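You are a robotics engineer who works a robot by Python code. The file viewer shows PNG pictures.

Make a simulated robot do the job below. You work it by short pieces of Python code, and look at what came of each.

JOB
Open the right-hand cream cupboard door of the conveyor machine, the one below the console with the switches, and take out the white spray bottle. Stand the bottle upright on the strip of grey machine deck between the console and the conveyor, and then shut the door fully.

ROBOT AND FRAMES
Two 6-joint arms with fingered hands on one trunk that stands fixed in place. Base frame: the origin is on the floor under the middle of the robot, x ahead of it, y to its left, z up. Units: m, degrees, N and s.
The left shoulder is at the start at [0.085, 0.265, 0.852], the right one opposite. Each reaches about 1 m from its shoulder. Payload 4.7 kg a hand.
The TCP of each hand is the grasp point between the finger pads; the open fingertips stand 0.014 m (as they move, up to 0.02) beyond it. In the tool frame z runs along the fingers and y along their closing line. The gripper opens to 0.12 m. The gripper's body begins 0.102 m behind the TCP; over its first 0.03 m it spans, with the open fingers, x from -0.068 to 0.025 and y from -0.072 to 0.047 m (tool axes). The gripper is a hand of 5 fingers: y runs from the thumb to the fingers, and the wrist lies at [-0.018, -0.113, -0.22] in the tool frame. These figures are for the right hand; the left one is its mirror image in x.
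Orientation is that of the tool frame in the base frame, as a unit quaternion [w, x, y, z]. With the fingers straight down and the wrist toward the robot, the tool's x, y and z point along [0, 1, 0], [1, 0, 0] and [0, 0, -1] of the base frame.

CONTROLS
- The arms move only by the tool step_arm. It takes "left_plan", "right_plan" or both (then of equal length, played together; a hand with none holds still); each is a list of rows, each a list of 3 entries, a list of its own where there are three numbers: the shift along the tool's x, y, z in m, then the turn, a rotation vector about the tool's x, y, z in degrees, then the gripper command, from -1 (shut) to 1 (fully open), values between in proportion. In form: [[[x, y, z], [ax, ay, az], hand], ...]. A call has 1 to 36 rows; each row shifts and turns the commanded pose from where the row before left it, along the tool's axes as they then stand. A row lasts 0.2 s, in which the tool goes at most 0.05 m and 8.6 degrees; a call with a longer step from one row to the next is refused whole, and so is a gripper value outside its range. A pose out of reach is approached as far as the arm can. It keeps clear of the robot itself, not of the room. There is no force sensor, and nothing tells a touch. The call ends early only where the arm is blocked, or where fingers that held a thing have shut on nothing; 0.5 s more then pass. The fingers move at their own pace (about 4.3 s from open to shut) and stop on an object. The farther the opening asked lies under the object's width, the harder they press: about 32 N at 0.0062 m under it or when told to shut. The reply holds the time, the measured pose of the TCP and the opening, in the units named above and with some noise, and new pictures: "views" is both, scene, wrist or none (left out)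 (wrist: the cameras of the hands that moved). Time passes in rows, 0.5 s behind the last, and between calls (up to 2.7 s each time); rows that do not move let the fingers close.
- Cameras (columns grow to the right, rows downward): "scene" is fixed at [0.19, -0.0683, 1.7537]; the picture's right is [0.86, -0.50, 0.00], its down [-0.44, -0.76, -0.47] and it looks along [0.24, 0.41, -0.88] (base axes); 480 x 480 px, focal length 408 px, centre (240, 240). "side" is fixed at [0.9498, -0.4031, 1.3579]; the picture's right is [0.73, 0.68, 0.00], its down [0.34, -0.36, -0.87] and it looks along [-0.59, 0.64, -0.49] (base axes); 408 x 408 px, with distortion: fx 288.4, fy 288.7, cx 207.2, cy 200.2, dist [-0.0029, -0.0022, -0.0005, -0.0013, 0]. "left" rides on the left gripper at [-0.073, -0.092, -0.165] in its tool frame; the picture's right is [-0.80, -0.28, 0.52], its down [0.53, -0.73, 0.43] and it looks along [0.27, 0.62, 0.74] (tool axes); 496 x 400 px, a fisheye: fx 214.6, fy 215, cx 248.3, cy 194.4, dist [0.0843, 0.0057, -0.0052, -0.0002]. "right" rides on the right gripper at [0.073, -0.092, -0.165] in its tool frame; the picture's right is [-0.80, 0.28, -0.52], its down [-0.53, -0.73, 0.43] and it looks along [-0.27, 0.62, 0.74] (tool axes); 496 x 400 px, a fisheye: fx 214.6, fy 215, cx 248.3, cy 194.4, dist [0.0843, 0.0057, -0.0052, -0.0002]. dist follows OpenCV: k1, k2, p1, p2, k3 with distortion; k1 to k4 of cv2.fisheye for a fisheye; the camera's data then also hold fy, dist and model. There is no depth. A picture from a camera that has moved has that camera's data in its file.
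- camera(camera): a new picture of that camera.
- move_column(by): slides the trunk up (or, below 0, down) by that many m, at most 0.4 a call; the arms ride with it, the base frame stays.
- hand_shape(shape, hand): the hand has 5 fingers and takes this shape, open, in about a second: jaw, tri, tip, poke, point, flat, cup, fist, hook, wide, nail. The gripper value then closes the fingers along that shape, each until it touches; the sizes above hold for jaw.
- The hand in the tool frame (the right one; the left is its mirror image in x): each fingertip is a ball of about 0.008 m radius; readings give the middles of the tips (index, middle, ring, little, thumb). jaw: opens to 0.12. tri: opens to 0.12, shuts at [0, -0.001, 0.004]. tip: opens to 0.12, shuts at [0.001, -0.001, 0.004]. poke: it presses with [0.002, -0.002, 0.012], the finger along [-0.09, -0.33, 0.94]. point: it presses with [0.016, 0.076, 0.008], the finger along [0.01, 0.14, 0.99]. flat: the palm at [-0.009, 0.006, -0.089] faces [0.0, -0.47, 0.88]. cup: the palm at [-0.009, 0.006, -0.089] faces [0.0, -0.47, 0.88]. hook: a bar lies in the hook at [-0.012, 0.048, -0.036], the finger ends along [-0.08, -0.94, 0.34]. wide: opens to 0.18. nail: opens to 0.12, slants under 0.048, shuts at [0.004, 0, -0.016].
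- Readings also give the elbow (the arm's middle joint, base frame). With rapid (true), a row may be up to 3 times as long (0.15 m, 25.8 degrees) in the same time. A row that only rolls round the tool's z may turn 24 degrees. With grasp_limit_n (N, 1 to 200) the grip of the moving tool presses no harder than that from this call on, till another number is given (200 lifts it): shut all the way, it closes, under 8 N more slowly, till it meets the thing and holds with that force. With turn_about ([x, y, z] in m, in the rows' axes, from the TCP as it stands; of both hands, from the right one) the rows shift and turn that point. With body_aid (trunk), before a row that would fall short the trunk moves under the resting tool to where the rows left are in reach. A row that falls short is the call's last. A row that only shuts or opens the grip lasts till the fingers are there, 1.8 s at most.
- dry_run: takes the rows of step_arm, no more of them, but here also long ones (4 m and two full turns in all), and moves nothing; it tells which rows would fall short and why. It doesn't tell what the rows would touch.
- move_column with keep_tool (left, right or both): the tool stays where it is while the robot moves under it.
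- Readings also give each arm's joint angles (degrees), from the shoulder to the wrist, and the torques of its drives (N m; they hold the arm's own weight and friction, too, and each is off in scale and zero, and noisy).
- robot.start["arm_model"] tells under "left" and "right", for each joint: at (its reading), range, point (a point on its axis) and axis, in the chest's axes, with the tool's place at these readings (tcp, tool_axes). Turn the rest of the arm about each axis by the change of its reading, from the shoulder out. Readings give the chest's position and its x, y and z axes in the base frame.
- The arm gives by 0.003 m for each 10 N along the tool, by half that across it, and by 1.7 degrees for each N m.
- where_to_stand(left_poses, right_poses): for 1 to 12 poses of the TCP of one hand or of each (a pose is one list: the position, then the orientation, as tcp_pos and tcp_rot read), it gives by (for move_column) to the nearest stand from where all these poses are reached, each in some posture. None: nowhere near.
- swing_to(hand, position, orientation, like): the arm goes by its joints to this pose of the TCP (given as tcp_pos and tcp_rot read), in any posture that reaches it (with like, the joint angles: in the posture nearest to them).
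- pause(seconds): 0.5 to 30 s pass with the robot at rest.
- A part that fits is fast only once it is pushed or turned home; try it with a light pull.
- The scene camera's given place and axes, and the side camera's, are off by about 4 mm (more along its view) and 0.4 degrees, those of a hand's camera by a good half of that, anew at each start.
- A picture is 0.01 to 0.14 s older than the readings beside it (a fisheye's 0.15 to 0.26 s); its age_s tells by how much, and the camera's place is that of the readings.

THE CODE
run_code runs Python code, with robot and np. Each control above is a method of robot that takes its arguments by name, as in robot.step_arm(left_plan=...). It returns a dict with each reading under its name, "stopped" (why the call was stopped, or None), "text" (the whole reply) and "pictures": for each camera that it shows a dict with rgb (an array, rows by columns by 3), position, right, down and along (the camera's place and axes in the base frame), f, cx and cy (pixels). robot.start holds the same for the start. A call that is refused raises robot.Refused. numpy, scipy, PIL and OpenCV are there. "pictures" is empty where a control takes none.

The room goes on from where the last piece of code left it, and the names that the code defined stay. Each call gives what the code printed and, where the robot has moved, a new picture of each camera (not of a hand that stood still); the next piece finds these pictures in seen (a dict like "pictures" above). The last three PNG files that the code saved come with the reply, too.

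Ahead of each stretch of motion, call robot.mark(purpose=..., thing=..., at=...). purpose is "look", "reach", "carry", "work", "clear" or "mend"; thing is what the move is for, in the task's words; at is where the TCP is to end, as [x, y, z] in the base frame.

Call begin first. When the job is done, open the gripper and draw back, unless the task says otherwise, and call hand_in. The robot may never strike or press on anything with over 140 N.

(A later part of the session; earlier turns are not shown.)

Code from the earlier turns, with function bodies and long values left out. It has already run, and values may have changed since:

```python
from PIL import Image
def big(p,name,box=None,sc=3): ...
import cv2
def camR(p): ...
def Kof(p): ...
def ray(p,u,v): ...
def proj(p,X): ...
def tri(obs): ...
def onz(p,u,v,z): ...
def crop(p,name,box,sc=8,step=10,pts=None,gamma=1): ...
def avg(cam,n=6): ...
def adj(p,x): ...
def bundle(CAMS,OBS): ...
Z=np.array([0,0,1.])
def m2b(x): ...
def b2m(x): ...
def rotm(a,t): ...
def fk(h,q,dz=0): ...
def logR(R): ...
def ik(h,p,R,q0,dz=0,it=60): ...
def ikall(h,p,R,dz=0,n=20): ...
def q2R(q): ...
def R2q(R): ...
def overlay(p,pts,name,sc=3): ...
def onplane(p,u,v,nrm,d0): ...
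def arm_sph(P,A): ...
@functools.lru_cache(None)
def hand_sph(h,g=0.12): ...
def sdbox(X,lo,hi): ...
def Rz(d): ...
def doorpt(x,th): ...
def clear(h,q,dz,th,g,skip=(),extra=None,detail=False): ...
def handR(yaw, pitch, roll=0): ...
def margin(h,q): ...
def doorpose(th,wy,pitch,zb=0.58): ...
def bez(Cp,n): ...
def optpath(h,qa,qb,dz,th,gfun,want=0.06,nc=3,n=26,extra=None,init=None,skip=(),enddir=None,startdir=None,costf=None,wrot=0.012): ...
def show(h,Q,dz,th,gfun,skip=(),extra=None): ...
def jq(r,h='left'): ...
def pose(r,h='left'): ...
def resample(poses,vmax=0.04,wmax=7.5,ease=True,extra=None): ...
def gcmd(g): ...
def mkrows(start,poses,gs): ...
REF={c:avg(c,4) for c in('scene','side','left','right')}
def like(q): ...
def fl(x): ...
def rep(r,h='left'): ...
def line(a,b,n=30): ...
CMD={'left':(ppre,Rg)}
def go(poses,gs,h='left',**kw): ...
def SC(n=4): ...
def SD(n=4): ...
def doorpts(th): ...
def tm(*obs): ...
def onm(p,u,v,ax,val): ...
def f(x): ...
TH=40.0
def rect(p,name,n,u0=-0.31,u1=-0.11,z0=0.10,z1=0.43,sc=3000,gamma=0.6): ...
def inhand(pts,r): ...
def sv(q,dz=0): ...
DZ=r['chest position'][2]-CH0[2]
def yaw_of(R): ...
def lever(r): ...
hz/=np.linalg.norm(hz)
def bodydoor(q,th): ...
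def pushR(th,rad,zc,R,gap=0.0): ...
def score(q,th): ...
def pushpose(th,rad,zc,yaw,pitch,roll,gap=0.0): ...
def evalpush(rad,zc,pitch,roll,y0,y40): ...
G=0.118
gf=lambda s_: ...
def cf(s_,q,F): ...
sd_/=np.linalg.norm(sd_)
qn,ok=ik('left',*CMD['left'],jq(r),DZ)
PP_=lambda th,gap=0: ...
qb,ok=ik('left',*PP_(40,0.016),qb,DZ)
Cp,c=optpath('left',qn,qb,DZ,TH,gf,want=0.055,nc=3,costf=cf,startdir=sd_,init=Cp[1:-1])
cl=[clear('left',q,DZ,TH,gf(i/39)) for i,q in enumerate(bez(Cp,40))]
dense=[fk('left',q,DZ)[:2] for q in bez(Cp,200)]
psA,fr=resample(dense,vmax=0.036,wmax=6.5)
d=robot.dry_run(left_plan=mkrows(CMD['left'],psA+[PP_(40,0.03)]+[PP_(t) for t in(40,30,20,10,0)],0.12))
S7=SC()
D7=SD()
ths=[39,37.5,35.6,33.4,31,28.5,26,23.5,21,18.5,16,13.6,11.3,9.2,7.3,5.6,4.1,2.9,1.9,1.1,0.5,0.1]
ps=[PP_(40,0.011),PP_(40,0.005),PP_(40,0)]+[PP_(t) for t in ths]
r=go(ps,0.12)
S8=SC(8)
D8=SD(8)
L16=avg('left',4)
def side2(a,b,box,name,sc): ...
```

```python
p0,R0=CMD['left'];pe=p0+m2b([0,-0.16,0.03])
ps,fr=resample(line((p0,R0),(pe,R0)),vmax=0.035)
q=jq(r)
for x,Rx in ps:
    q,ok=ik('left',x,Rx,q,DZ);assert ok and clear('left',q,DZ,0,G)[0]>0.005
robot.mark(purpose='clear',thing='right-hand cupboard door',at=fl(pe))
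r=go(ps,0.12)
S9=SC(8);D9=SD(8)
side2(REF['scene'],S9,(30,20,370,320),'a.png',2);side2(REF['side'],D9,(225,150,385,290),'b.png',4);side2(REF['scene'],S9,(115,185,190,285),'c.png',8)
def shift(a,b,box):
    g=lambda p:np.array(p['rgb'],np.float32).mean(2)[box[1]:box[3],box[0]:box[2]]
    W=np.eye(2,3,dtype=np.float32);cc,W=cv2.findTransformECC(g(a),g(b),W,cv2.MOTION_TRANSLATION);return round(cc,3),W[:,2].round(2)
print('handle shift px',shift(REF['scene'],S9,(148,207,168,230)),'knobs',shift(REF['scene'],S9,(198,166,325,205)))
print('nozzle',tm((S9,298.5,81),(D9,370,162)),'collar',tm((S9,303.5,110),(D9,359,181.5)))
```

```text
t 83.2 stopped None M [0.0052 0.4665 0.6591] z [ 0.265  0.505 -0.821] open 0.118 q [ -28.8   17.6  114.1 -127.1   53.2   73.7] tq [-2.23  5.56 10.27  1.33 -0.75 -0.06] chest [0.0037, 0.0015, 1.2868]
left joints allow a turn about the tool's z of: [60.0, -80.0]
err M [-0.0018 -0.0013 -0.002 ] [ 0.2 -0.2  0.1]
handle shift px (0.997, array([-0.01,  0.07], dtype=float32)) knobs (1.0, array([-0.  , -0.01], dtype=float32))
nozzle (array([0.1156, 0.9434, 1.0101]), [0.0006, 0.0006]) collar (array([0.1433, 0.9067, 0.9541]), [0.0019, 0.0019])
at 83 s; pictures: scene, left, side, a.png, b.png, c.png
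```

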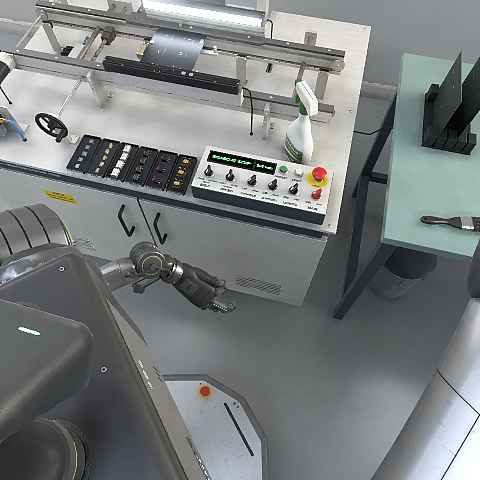

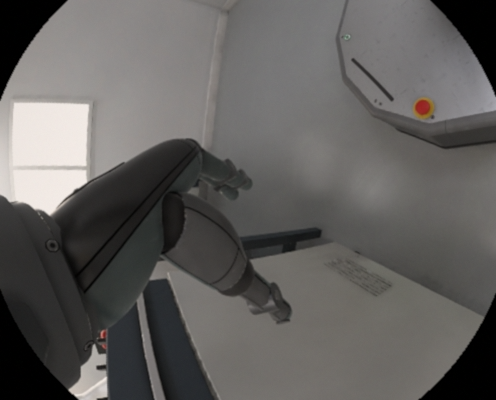

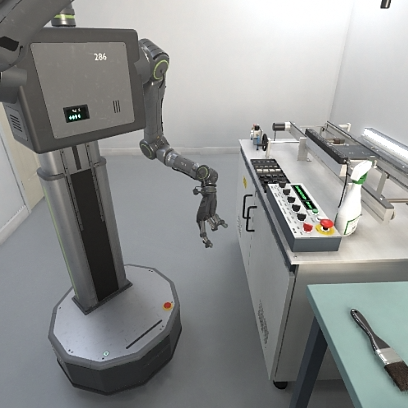

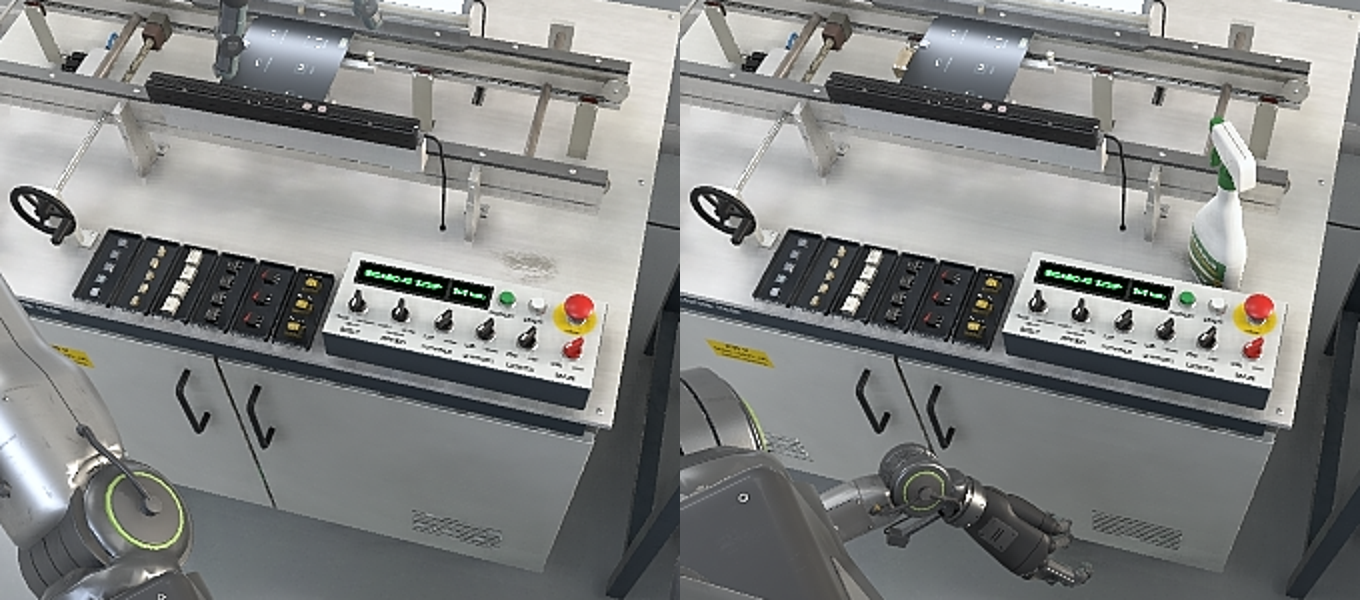

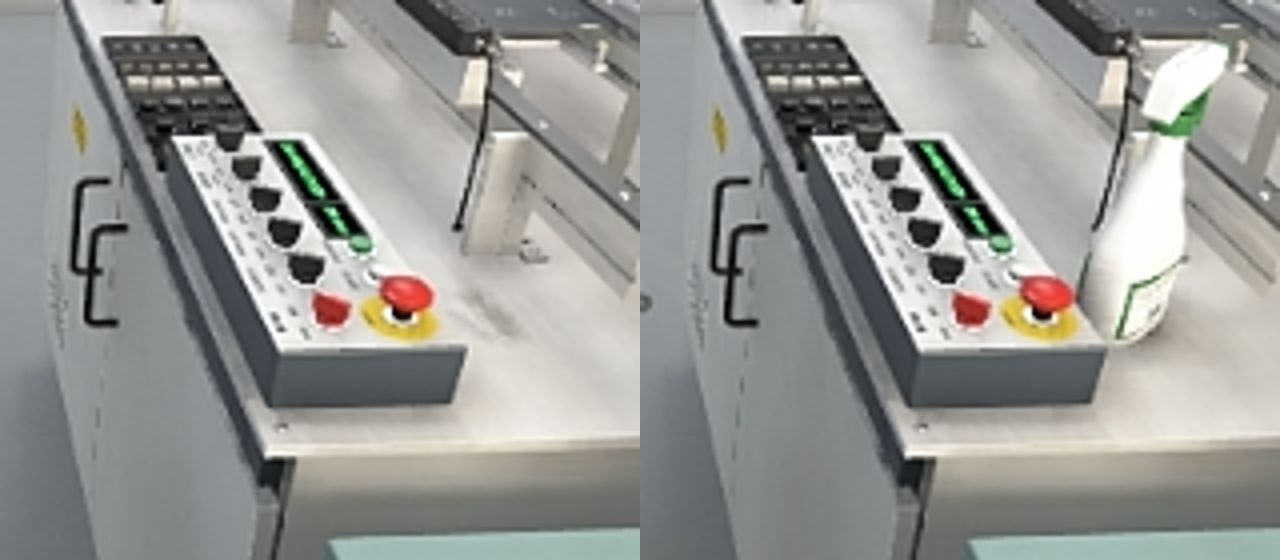

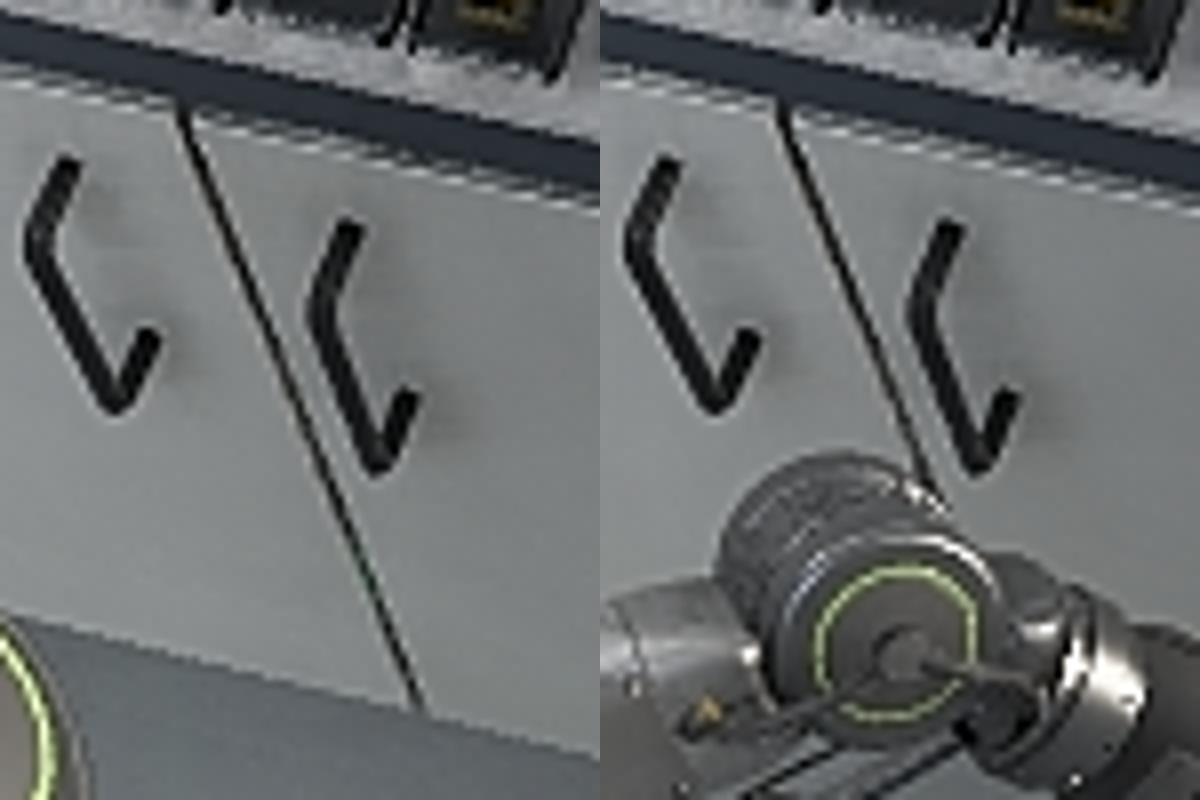

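Request:
hand_in()

```text
Handed in.
```

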